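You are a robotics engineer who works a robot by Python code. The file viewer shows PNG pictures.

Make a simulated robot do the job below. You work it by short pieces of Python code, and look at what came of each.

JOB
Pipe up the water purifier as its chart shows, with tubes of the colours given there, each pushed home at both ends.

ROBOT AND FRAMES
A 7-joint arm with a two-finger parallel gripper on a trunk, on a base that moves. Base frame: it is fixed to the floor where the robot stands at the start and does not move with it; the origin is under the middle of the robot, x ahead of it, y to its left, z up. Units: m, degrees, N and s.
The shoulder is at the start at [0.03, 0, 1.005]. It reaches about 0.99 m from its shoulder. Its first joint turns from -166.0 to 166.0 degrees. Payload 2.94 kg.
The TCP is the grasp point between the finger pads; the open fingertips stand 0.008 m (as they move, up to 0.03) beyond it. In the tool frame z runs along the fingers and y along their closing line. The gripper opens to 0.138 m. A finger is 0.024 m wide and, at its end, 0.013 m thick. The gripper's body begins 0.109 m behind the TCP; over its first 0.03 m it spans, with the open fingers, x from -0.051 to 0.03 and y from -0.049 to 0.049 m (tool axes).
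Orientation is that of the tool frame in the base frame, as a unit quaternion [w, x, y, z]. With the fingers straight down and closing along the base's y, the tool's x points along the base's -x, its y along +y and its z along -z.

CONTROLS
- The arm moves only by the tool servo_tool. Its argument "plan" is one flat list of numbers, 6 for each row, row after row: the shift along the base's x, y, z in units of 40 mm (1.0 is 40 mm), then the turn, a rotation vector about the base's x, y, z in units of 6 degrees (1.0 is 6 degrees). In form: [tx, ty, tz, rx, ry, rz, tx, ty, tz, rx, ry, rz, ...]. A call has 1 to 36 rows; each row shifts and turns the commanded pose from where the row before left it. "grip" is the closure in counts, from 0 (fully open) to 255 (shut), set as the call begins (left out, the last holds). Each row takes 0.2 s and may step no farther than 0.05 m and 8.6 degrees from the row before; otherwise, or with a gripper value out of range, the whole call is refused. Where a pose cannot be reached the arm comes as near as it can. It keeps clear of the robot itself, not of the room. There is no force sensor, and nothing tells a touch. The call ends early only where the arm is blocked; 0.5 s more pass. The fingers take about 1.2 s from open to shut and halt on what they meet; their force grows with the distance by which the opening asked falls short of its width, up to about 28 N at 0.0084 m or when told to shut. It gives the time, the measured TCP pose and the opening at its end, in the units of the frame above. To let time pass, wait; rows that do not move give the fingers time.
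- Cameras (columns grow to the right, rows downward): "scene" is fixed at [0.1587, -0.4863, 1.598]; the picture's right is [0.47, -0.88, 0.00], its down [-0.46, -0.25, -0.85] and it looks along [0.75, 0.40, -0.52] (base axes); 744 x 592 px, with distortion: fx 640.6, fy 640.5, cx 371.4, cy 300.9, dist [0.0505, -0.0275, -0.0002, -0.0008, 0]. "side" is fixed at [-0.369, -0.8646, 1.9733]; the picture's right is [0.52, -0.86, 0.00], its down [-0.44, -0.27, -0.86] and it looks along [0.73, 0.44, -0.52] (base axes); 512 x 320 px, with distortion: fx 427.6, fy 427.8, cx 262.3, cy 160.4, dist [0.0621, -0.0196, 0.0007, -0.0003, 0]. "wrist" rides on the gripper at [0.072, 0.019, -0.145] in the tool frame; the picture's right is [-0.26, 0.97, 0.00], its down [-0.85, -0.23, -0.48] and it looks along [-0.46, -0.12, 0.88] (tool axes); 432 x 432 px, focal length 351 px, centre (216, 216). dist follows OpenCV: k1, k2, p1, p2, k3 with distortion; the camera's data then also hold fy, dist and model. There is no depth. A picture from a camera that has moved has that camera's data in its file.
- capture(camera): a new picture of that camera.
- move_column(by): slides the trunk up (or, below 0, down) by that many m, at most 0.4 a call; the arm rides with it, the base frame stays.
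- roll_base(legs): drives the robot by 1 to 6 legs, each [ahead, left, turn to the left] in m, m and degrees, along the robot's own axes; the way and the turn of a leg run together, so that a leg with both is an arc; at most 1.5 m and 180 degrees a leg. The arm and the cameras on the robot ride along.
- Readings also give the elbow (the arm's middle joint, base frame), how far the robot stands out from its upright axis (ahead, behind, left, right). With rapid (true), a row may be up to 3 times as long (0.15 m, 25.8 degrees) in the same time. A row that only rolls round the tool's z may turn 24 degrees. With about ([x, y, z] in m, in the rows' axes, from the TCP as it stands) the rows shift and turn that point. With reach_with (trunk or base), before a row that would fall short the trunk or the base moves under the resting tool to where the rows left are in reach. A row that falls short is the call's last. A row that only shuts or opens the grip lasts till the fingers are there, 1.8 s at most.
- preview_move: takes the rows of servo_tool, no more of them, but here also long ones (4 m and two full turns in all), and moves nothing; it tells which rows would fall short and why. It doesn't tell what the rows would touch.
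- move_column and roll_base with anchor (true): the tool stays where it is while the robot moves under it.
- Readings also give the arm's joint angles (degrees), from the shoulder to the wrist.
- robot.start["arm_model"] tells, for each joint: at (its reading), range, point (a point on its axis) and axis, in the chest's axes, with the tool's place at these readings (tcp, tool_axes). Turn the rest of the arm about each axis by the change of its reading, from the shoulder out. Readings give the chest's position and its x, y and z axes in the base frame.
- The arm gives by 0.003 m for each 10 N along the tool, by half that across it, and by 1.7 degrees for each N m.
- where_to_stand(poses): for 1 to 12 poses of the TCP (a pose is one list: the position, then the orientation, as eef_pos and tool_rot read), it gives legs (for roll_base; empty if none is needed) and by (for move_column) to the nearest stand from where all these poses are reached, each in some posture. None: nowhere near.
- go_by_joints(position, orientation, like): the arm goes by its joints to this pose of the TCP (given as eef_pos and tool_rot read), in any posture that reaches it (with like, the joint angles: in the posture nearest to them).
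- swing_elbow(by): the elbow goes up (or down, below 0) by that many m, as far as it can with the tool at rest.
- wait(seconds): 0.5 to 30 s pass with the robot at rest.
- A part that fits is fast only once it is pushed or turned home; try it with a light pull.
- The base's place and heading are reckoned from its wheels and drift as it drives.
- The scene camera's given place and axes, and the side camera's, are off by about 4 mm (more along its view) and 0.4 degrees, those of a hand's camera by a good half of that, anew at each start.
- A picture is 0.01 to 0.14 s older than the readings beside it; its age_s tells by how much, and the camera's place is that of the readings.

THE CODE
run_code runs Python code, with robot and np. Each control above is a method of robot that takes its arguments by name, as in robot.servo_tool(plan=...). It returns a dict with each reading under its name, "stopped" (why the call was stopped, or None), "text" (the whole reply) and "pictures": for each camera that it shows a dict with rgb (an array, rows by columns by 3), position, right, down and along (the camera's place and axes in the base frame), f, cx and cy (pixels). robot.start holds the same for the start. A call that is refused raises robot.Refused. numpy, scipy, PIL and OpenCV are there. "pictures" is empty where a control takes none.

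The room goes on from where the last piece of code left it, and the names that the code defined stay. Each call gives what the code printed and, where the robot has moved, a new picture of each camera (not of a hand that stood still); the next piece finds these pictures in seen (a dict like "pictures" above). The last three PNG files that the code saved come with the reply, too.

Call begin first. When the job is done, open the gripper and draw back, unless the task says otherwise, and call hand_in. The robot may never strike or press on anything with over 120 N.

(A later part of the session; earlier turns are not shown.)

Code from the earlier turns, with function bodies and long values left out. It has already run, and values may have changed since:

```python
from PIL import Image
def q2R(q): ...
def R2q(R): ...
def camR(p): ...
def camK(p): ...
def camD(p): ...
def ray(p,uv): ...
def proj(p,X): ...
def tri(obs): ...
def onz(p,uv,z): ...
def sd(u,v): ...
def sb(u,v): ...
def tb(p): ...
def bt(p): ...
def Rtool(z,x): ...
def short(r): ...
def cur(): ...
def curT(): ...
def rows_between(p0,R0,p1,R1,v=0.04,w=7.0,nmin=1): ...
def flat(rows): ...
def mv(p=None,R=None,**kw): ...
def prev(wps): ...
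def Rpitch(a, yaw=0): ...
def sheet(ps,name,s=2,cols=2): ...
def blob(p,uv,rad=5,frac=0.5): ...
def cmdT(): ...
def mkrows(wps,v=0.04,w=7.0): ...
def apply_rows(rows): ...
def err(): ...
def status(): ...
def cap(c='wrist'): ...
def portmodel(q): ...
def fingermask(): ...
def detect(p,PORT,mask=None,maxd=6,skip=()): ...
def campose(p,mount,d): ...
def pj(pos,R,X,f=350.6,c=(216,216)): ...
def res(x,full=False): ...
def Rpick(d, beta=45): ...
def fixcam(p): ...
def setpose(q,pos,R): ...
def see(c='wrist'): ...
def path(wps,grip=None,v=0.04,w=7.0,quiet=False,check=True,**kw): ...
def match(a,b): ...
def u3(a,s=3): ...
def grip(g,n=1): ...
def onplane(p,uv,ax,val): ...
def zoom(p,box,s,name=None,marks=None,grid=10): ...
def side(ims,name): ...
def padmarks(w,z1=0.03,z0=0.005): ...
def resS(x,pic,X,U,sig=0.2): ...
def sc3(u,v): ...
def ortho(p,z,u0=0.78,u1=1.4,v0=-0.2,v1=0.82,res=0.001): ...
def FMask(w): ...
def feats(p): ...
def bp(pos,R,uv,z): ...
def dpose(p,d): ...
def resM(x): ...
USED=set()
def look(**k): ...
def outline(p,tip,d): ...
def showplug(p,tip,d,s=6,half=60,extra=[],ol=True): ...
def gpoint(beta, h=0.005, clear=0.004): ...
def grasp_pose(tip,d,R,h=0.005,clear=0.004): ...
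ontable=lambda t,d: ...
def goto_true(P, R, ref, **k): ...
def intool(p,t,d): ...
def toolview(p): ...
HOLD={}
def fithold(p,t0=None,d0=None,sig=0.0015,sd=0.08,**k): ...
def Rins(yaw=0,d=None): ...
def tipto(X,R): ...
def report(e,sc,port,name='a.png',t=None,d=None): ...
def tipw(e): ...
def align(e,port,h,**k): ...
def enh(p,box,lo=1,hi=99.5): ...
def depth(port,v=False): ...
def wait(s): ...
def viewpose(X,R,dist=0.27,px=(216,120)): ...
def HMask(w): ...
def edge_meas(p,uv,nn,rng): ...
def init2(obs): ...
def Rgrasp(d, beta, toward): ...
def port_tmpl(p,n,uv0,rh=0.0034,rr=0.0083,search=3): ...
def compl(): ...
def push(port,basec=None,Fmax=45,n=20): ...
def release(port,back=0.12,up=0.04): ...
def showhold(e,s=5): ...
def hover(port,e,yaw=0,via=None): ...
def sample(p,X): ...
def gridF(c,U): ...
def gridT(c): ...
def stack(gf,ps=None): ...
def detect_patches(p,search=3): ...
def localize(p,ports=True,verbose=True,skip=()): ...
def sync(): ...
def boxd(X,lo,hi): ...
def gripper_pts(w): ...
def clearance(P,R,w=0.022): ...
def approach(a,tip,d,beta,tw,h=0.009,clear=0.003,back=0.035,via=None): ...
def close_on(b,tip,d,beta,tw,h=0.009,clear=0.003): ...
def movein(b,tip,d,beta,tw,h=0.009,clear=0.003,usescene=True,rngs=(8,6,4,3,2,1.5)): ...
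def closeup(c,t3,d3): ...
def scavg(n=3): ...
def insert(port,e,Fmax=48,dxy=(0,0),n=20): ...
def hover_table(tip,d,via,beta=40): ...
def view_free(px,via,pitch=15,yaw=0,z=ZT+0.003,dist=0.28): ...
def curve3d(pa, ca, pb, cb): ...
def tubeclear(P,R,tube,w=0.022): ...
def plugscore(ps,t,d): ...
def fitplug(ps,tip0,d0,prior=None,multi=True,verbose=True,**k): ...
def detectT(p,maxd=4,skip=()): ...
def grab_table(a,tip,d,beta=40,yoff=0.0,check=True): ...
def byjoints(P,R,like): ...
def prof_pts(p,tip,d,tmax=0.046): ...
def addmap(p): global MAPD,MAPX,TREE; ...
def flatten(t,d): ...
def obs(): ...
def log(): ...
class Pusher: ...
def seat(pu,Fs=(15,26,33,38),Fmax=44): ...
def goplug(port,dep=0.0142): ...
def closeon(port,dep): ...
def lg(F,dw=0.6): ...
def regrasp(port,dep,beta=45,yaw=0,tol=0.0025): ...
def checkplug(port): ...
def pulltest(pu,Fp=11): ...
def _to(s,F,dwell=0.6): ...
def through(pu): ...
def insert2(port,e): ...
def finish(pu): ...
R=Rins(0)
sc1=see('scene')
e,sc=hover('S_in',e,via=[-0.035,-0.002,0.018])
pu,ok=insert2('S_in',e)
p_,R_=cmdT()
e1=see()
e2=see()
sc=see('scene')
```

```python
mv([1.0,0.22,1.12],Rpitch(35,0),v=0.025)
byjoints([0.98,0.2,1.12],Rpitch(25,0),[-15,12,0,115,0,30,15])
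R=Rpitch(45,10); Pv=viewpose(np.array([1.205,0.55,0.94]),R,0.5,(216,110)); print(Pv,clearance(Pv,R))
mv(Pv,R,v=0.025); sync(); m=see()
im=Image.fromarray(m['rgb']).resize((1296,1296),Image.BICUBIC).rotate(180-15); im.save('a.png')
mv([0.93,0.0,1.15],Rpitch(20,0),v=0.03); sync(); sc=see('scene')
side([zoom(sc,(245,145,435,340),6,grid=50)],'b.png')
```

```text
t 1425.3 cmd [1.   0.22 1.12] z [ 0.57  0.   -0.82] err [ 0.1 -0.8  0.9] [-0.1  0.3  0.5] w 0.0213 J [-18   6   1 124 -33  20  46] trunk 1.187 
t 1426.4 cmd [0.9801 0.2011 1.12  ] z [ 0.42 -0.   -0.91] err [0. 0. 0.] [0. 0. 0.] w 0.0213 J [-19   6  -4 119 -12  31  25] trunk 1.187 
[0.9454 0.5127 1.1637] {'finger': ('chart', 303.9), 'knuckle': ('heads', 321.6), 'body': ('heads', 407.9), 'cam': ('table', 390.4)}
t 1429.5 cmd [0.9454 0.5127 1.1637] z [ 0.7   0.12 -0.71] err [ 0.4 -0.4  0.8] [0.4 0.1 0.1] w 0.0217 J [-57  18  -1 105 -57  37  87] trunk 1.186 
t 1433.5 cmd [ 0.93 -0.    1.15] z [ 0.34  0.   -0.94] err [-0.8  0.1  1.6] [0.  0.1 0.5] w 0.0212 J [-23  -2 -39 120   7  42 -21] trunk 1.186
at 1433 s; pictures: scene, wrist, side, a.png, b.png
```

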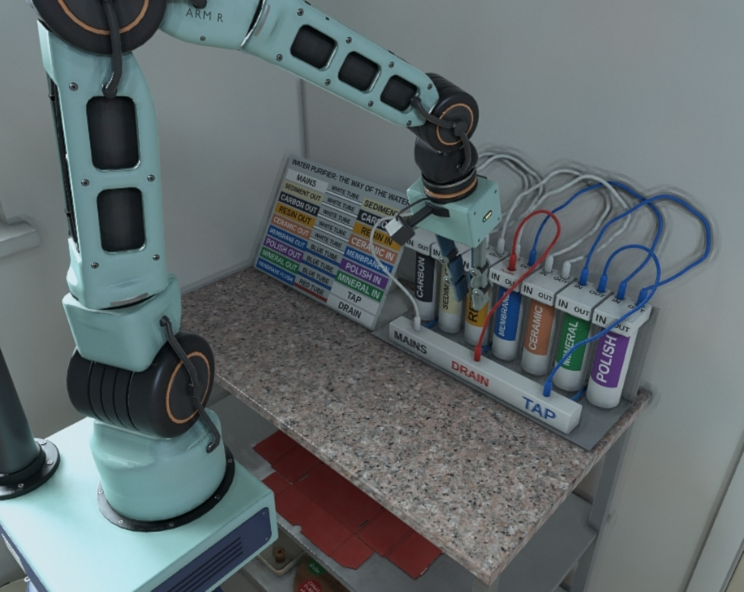

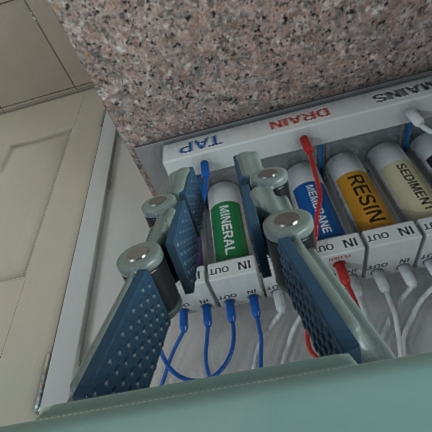

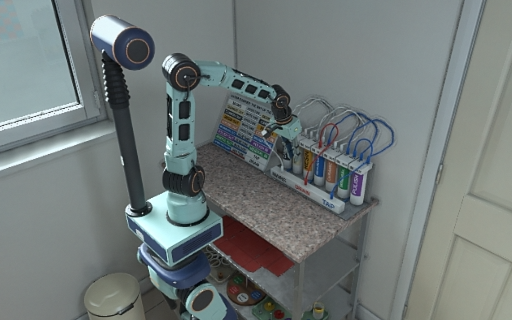

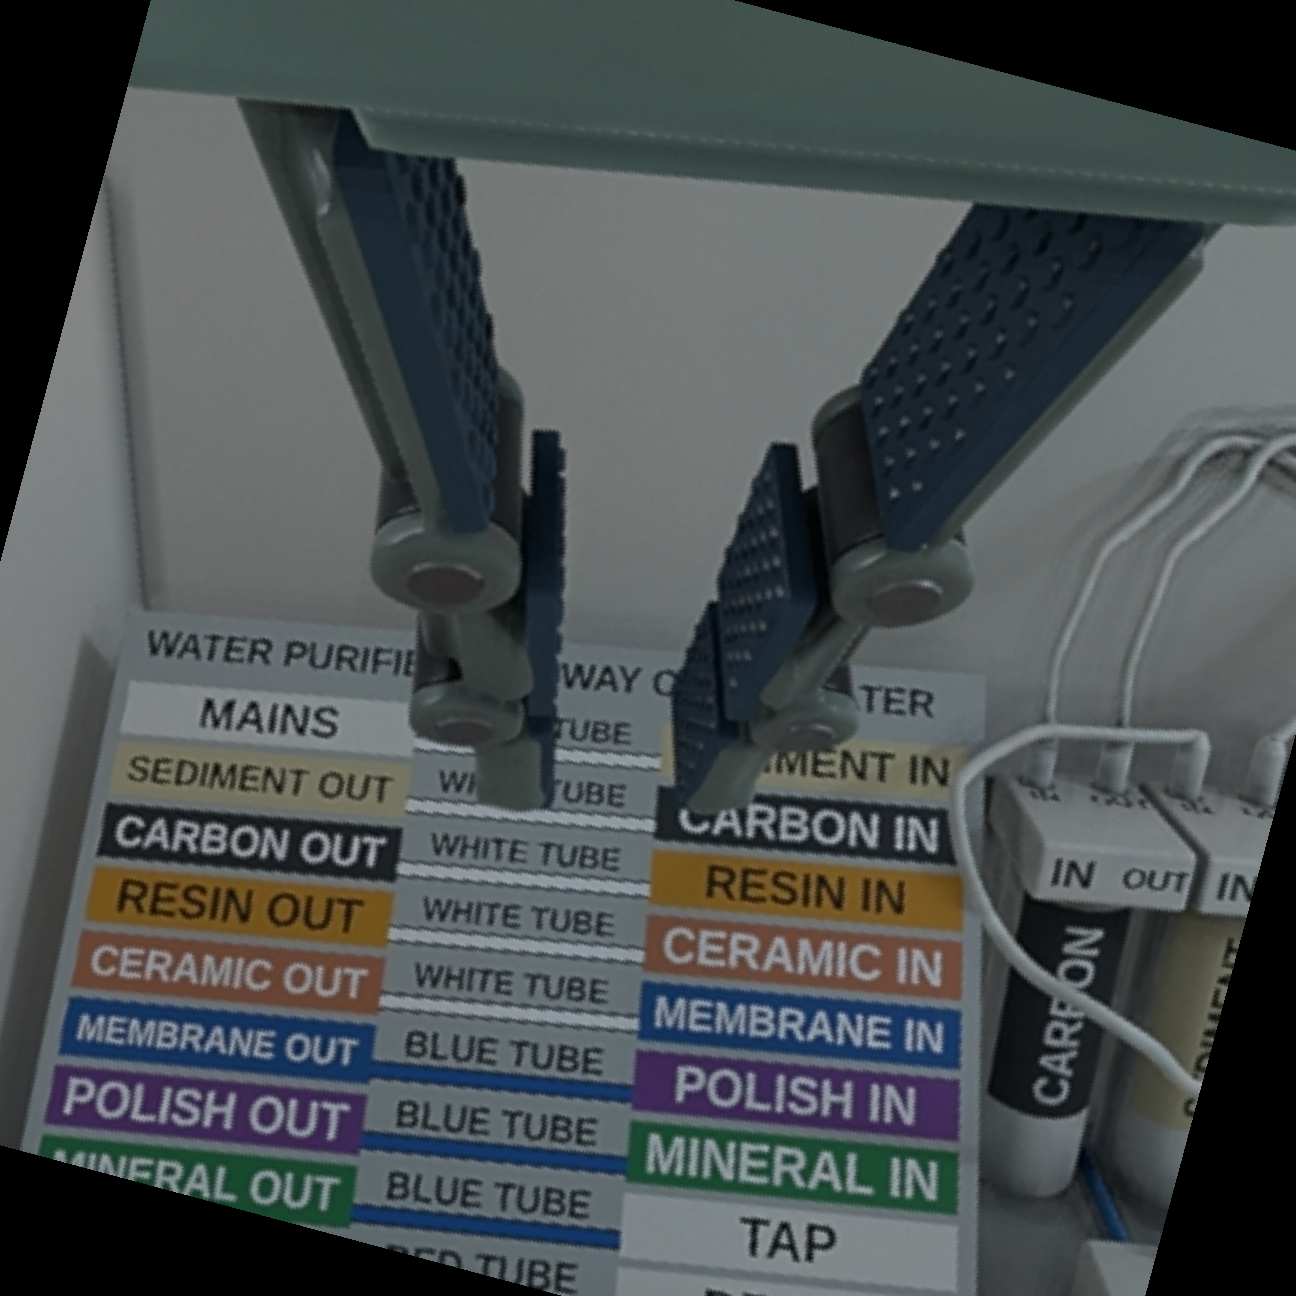

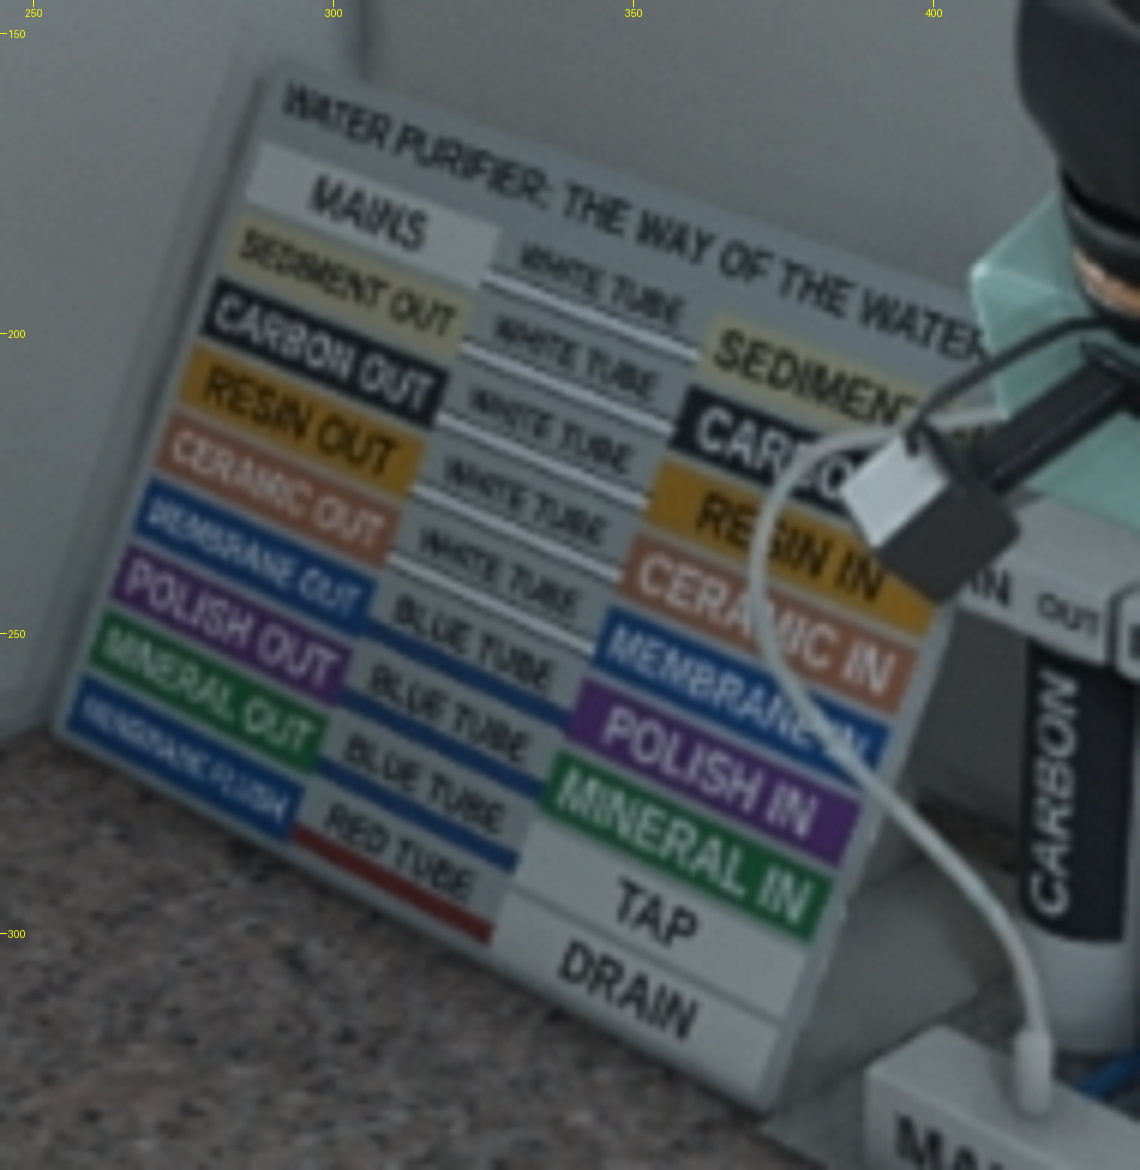

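```python
byjoints([0.97,0.0,1.08],Rpitch(25,0),[15,15,0,115,0,30,-10])
def press(port):
    goplug(port,0.0142); i0=Image.open('b.png').copy()
    pu=Pusher(port)
    for F in (14,25,32,39,44,20,0): pu.to(F)
    print(); release(port,back=0.06,up=0.016); sync(); return i0
ims=[press(p_) for p_ in ('TAP','DRAIN','MAINS')]
side([i.resize((600,600)) for i in ims],'a.png')
```

```text
t 1435.8 cmd [ 0.9694 -0.0007  1.0796] z [ 0.42 -0.   -0.91] err [0. 0. 0.] [0. 0. 0.] w 0.0215 J [ 23   8   8 124  13  24 -26] trunk 1.187 
== TAP
grip 216 w 0.0217 
loc: granite 38 34 marks 0 maxres 0 corr [-0.7 -0.4  0.3] [-0.   -0.   -0.05] tool-cmd [ 0.2 -1.3  1.2] [-0.12 -0.26 -0.07]
standing plug [  0.   -0.2 -14.4]
grip 255 w 0.0137 
 14.09(-0.0,0.0) F15 t0.005; 14.23(0.3,-0.0) F24 t0.008; 14.22(0.5,-0.1) F32 t0.012; 14.25(0.6,-0.2) F39 t0.014; 14.24(0.7,-0.1) F44 t0.016; 14.25(0.6,-0.2) F20 t0.009; 14.17(0.5,-0.1) F0 t0.001;
grip 216 w 0.0212 
t 1454.5 cmd [ 1.0629 -0.0423  0.8972] z [ 0.71  0.   -0.71] err [ 1.  -1.   0.5] [-0.1 -0.3  0. ] w 0.0212 J [ 32  45  12 122 -21 -30  -5] trunk 1.186 
== DRAIN
grip 216 w 0.0212 
loc: granite 50 48 marks 0 maxres 0 corr [-0.1 -0.4  0. ] [ 0.01 -0.01 -0.02] tool-cmd [ 0.1 -1.6  0.4] [ 0.07 -0.17 -0.29]
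standing plug [  0.1   0.2 -13.9]
grip 255 w 0.0137 
 14.27(0.1,-0.0) F14 t0.006; 14.37(0.3,-0.1) F25 t0.009; 14.39(0.5,-0.1) F32 t0.012; 14.32(0.5,-0.1) F39 t0.015; 14.33(0.6,-0.1) F44 t0.017; 14.45(0.6,-0.2) F20 t0.010; 14.37(0.5,-0.2) F0 t0.005;
grip 216 w 0.021 
t 1470.6 cmd [1.0632 0.1081 0.8983] z [ 0.71  0.   -0.71] err [ 1.3 -0.8  0.5] [0.3 0.  0.2] w 0.021 J [  7  43   9 126   6 -34 -10] trunk 1.186 
== MAINS
grip 216 w 0.021 
loc: granite 76 75 marks 0 maxres 0 corr [ 0.6 -0.3  0.2] [-0.02 -0.01 -0.01] tool-cmd [-0.2 -0.8  0.7] [-0.03  0.11  0.35]
standing plug [  0.   0. -14.]
grip 255 w 0.0125 
 14.28(0.1,0.0) F14 t0.002; 14.50(0.2,-0.0) F24 t0.003; 14.47(0.2,0.0) F32 t0.004; 14.52(0.3,0.0) F39 t0.007; 14.50(0.4,0.0) F44 t0.011; 14.44(0.3,0.0) F20 t0.005; 14.47(0.3,0.0) F-0 t-0.001;
grip 216 w 0.0211 
t 1487.2 cmd [1.0636 0.2576 0.8976] z [ 0.71 -0.   -0.71] err [ 0.6 -1.5 -1.4] [-0.  -0.   0.4] w 0.0211 J [-18  45   6 120  35 -34 -17] trunk 1.187
at 1487 s; pictures: scene, wrist, side, b.png, a.png
```

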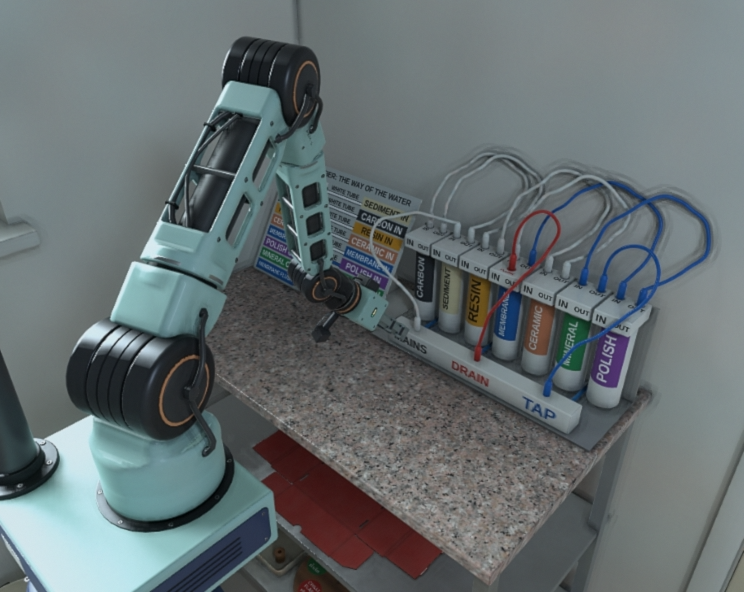

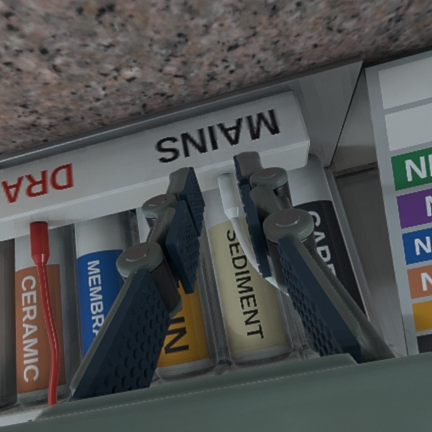

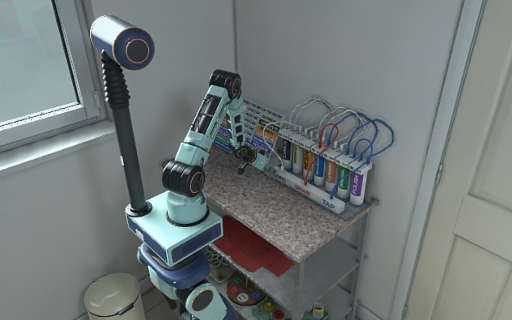

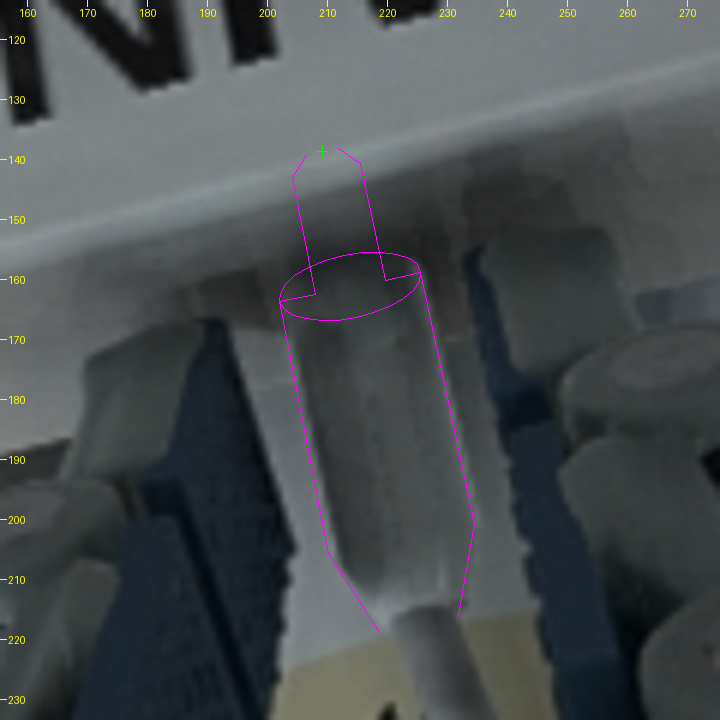

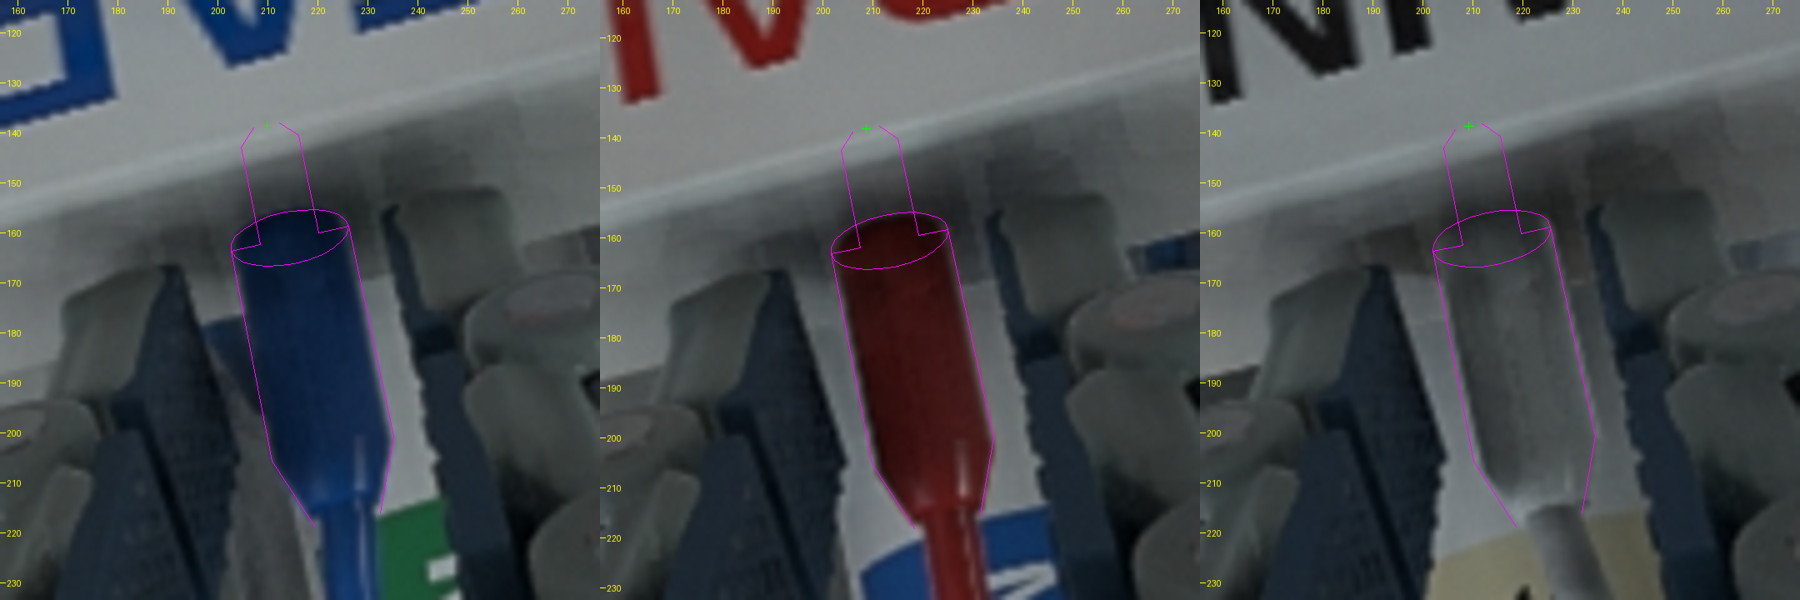

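```python
path([([1.02,0.24,0.96],None),([1.0,0.2,1.1],Rpitch(35,0)),([1.06,-0.05,1.09],Rpitch(45,0))],v=0.025); sync()
i0=press('Mi_out')
mv([1.10,-0.06,1.09],None,v=0.02)
ims=[]; FV=[]
for V in (-0.07,0.04,0.16,0.29):
    R=Rpitch(58,0); Pv=viewpose(np.array([1.2697,V,1.03]),R,0.33,(213,105)); 
    mv(Pv,R,v=0.02,w=4,quiet=True); m=look(); FV.append(m)
    c_=proj(m,np.array([1.2697,V,1.028])); b_=(int(c_[0])-100,int(c_[1])-50,int(c_[0])+100,int(c_[1])+50)
    im=Image.fromarray(enh(m,b_)['rgb']).resize((432*5,432*5),Image.BICUBIC).rotate(180-15,center=(c_[0]*5,c_[1]*5),resample=Image.BICUBIC).crop((int(c_[0]*5)-450,int(c_[1]*5)-150,int(c_[0]*5)+450,int(c_[1]*5)+250)); ims.append(im)
print(Pv)
W=Image.new('RGB',(1800,800))
for k_,im in enumerate(ims[::-1]): W.paste(im,((k_%2)*900,(k_//2)*400))
W.save('a.png')
```

```text
t 1492.0 cmd [ 1.06 -0.05  1.09] z [ 0.71  0.   -0.71] err [-0.8  0.5  1.5] [-0.   0.3 -0.3] w 0.0211 J [  63   23   48  121  150   -1 -174] trunk 1.186 
== Mi_out
grip 216 w 0.0211 
loc: granite 0 0 marks 6 maxres 0.2 corr [-0.   0.2  0.6] [ 0.01  0.21 -0.01] tool-cmd [-0.3  0.7  0.5] [0.08 0.46 0.19]
standing plug [  0.   -0.4 -15.4]
grip 255 w 0.0124 
 14.23(0.1,-0.0) F14 t0.003; 14.27(0.1,-0.0) F25 t0.007; 14.29(0.1,-0.0) F32 t0.007; 14.33(0.2,-0.0) F39 t0.008; 14.33(0.3,-0.0) F44 t0.011; 14.33(0.2,-0.0) F20 t0.004; 14.29(0.1,-0.0) F0 t0.001;
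grip 216 w 0.0212 
t 1509.4 cmd [ 1.189  -0.051   1.0632] z [ 0.71 -0.   -0.7 ] err [ 0.4 -0.7  0.4] [ 0.1  0.1 -0.3] w 0.0216 J [  44   40   38   97  122   -9 -147] trunk 1.186 
t 1510.8 cmd [ 1.1  -0.06  1.09] z [ 0.71 -0.   -0.7 ] err [ 0.7  1.3 -0.4] [-0.1 -0.   0.1] w 0.0216 J [  59   29   46  114  121   -4 -146] trunk 1.186 
loc: granite 0 0 marks 8 maxres 0.2 corr [0.1 0.2 0.1] [-0.03  0.16  0.03] tool-cmd [0.2 0.6 1.1] [-0.21  0.28  0.14]
loc: granite 0 0 marks 12 maxres 0.2 corr [0.1 0.3 1.5] [-0.04  0.15  0.01] tool-cmd [ 0.3 -0.2 -0.3] [-0.22  0.32  0.07]
loc: granite 0 0 marks 10 maxres 0.1 corr [ 0.3 -0.2  0.8] [ 0.02  0.04 -0.05] tool-cmd [ 1.  -0.5  0.4] [-0.24  0.28  0.11]
loc: granite 0 0 marks 11 maxres 0.1 corr [ 0.1 -0.3  0.1] [-0.    0.11 -0.03] tool-cmd [ 0.7 -0.   0.1] [-0.24  0.32  0.01]
[1.1247 0.2912 1.1339]
at 1517 s; pictures: scene, wrist, side, b.png, a.png
```

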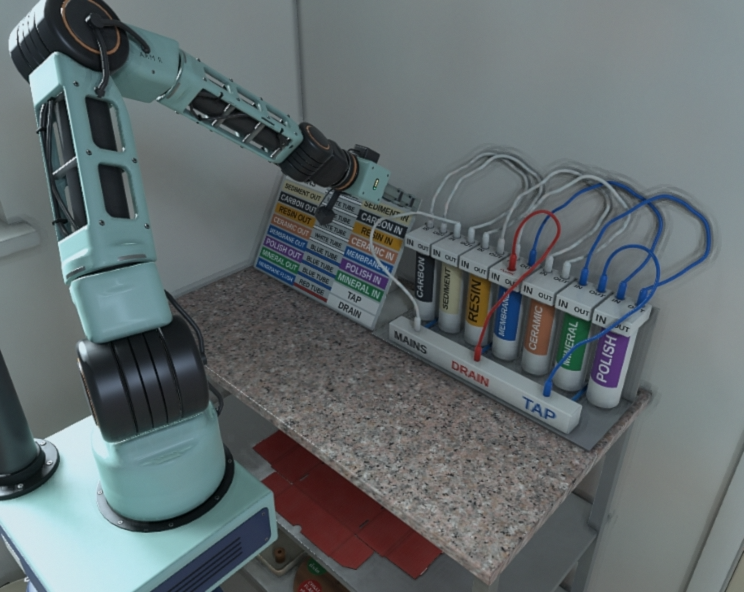

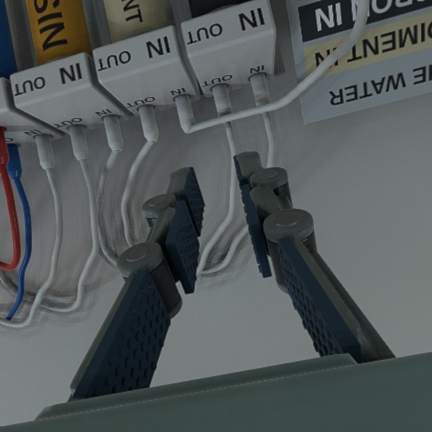

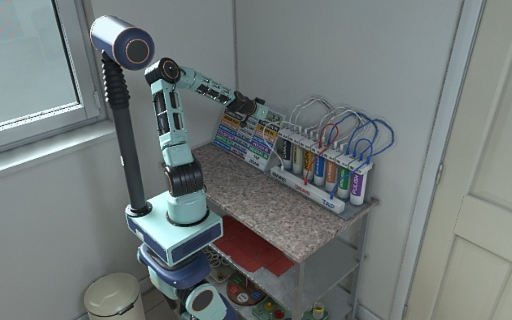

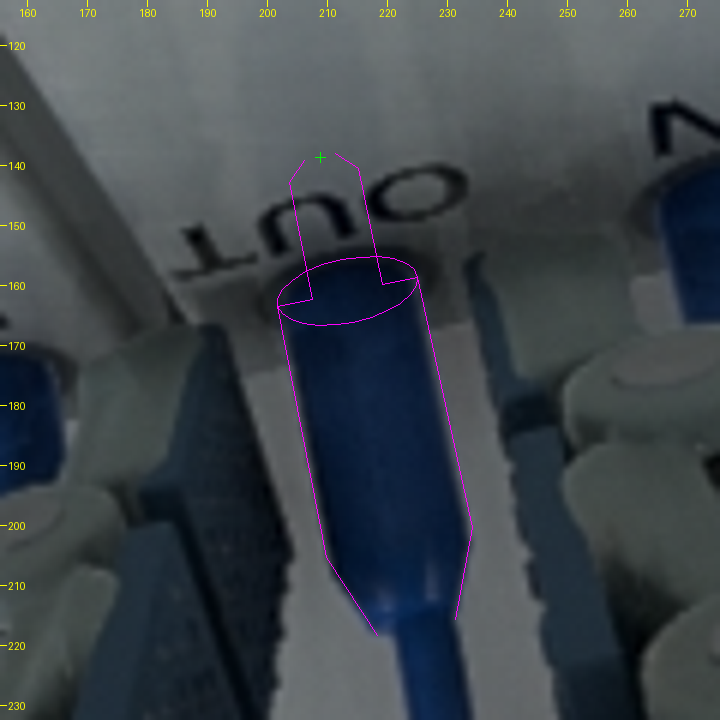

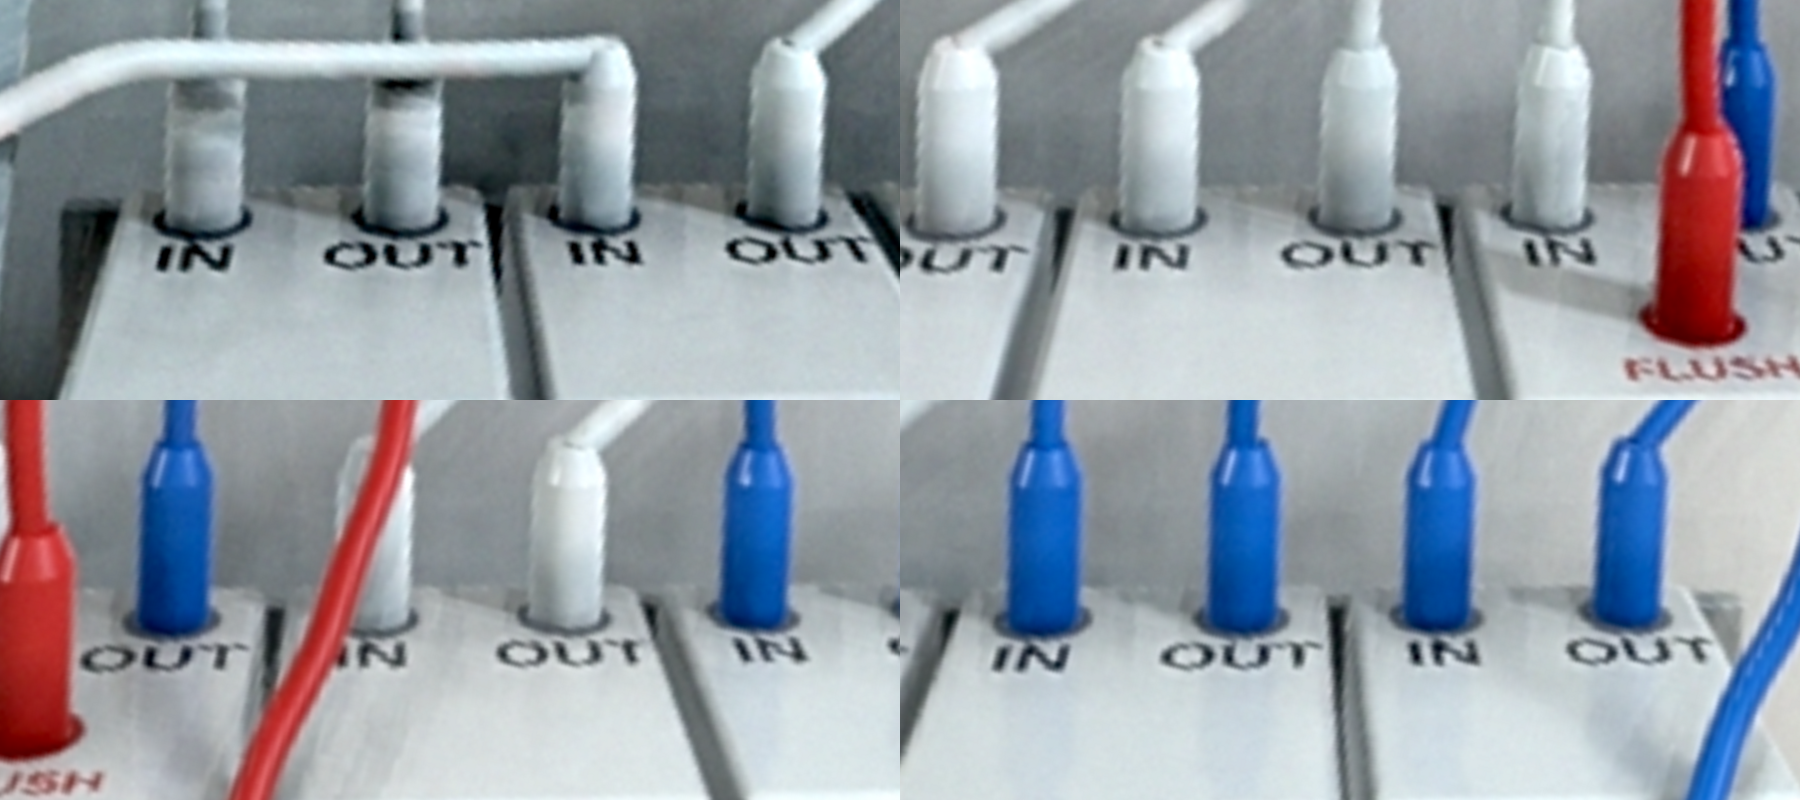

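```python
mv([1.0,0.25,1.16],Rpitch(40,0),v=0.025)
mv([0.88,0.12,1.17],Rpitch(15,0),v=0.03)
grip(0); wait(5)
sc=see('scene'); s0=robot.start['pictures']['scene']
side([zoom({'rgb':np.asarray(s0['rgb'])},(160,120,744,592),1,grid=50),zoom(sc,(160,120,744,592),1,grid=50)],'a.png')
side([zoom(sc,(350,130,740,450),3,grid=50)],'b.png'); status()
```

```text
t 1519.2 cmd [1.   0.25 1.16] z [ 0.64  0.   -0.77] err [0.2 1.4 0. ] [-0.5  0.1  0.3] w 0.0216 J [ -69    4  -46  122  144  -22 -126] trunk 1.186 
t 1520.9 cmd [0.88 0.12 1.17] z [ 0.26  0.   -0.97] err [1.1 0.2 1.3] [0.2 0.2 0.7] w 0.0216 J [ -79  -23  -60  124  151  -57 -149] trunk 1.185 
grip 0 w 0.1375 
t 1527.2 cmd [0.88 0.12 1.17] z [ 0.26  0.   -0.97] err [ 0.8 -0.2  1.3] [0.1 0.1 0.5] w 0.1375 J [ -79  -23  -60  124  151  -57 -148] trunk 1.185
at 1527 s; pictures: scene, wrist, side, a.png, b.png
```

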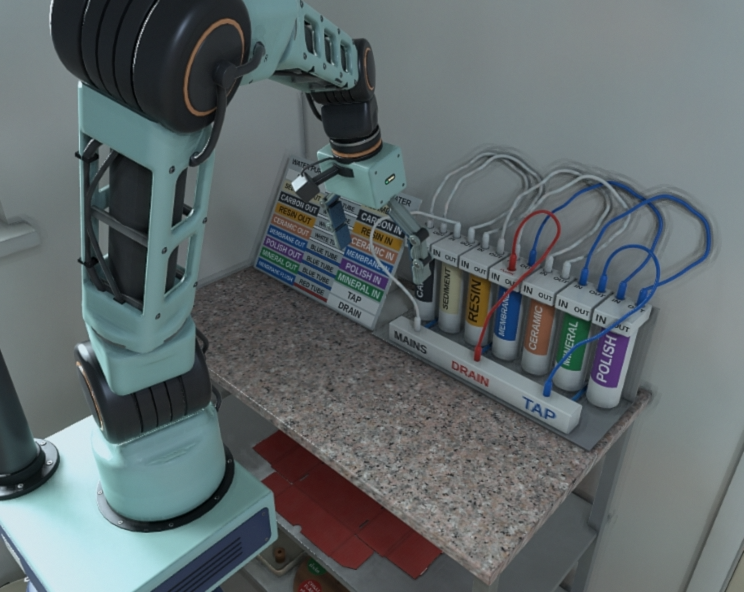

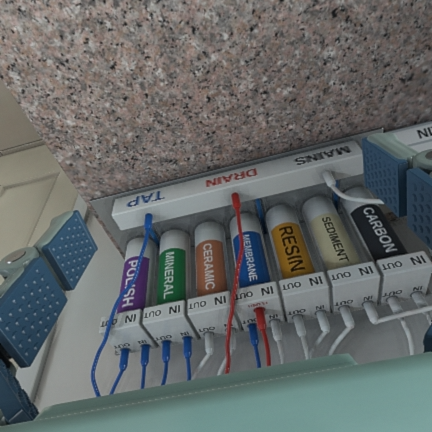

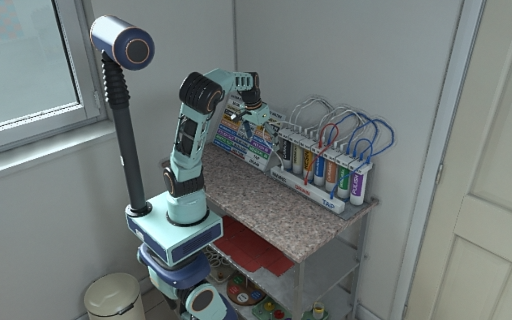

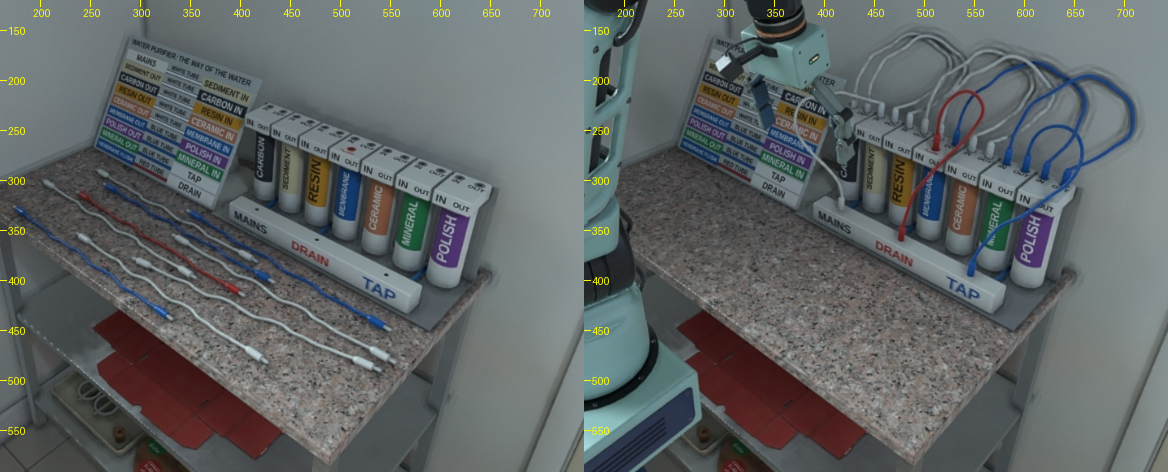

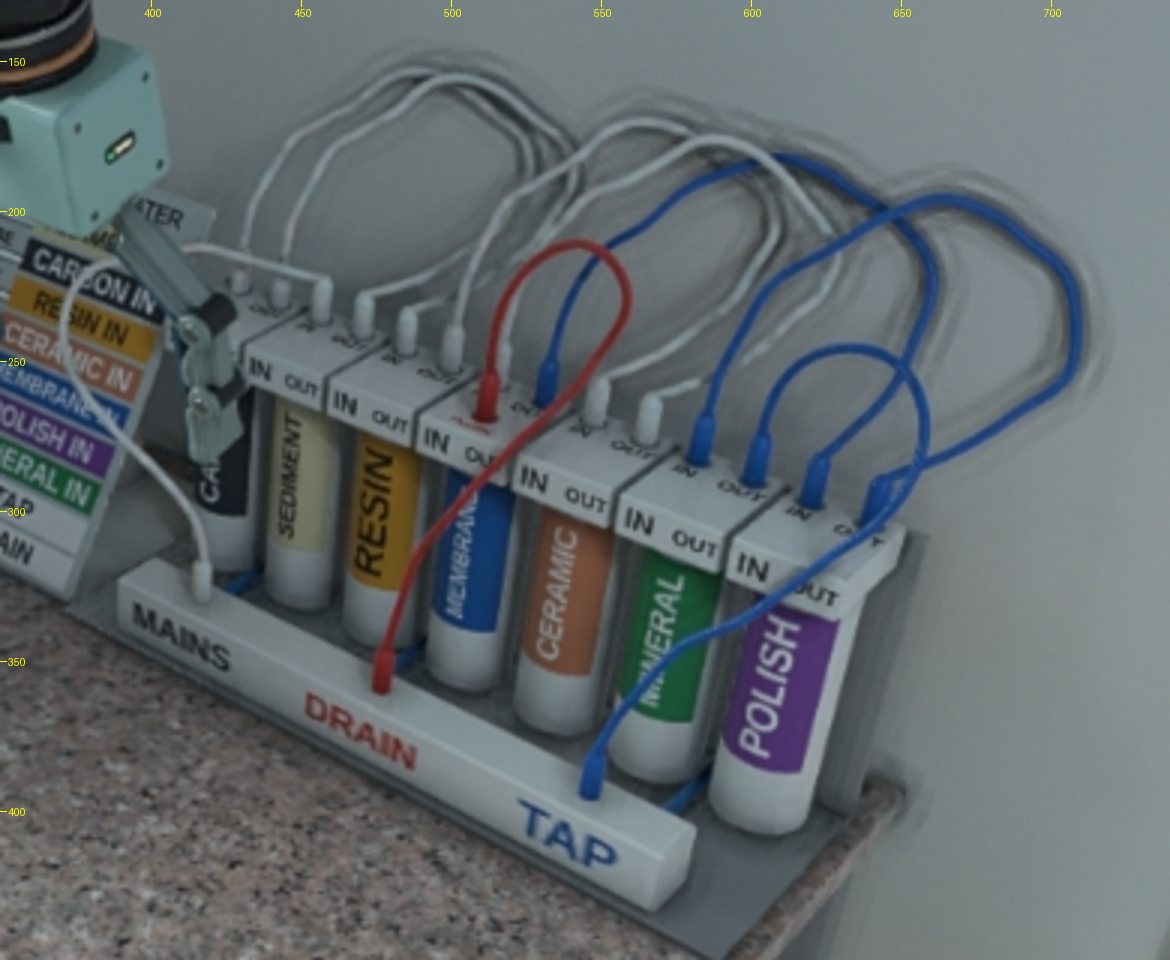

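Request:
hand_in()

```text
Handed in.
```

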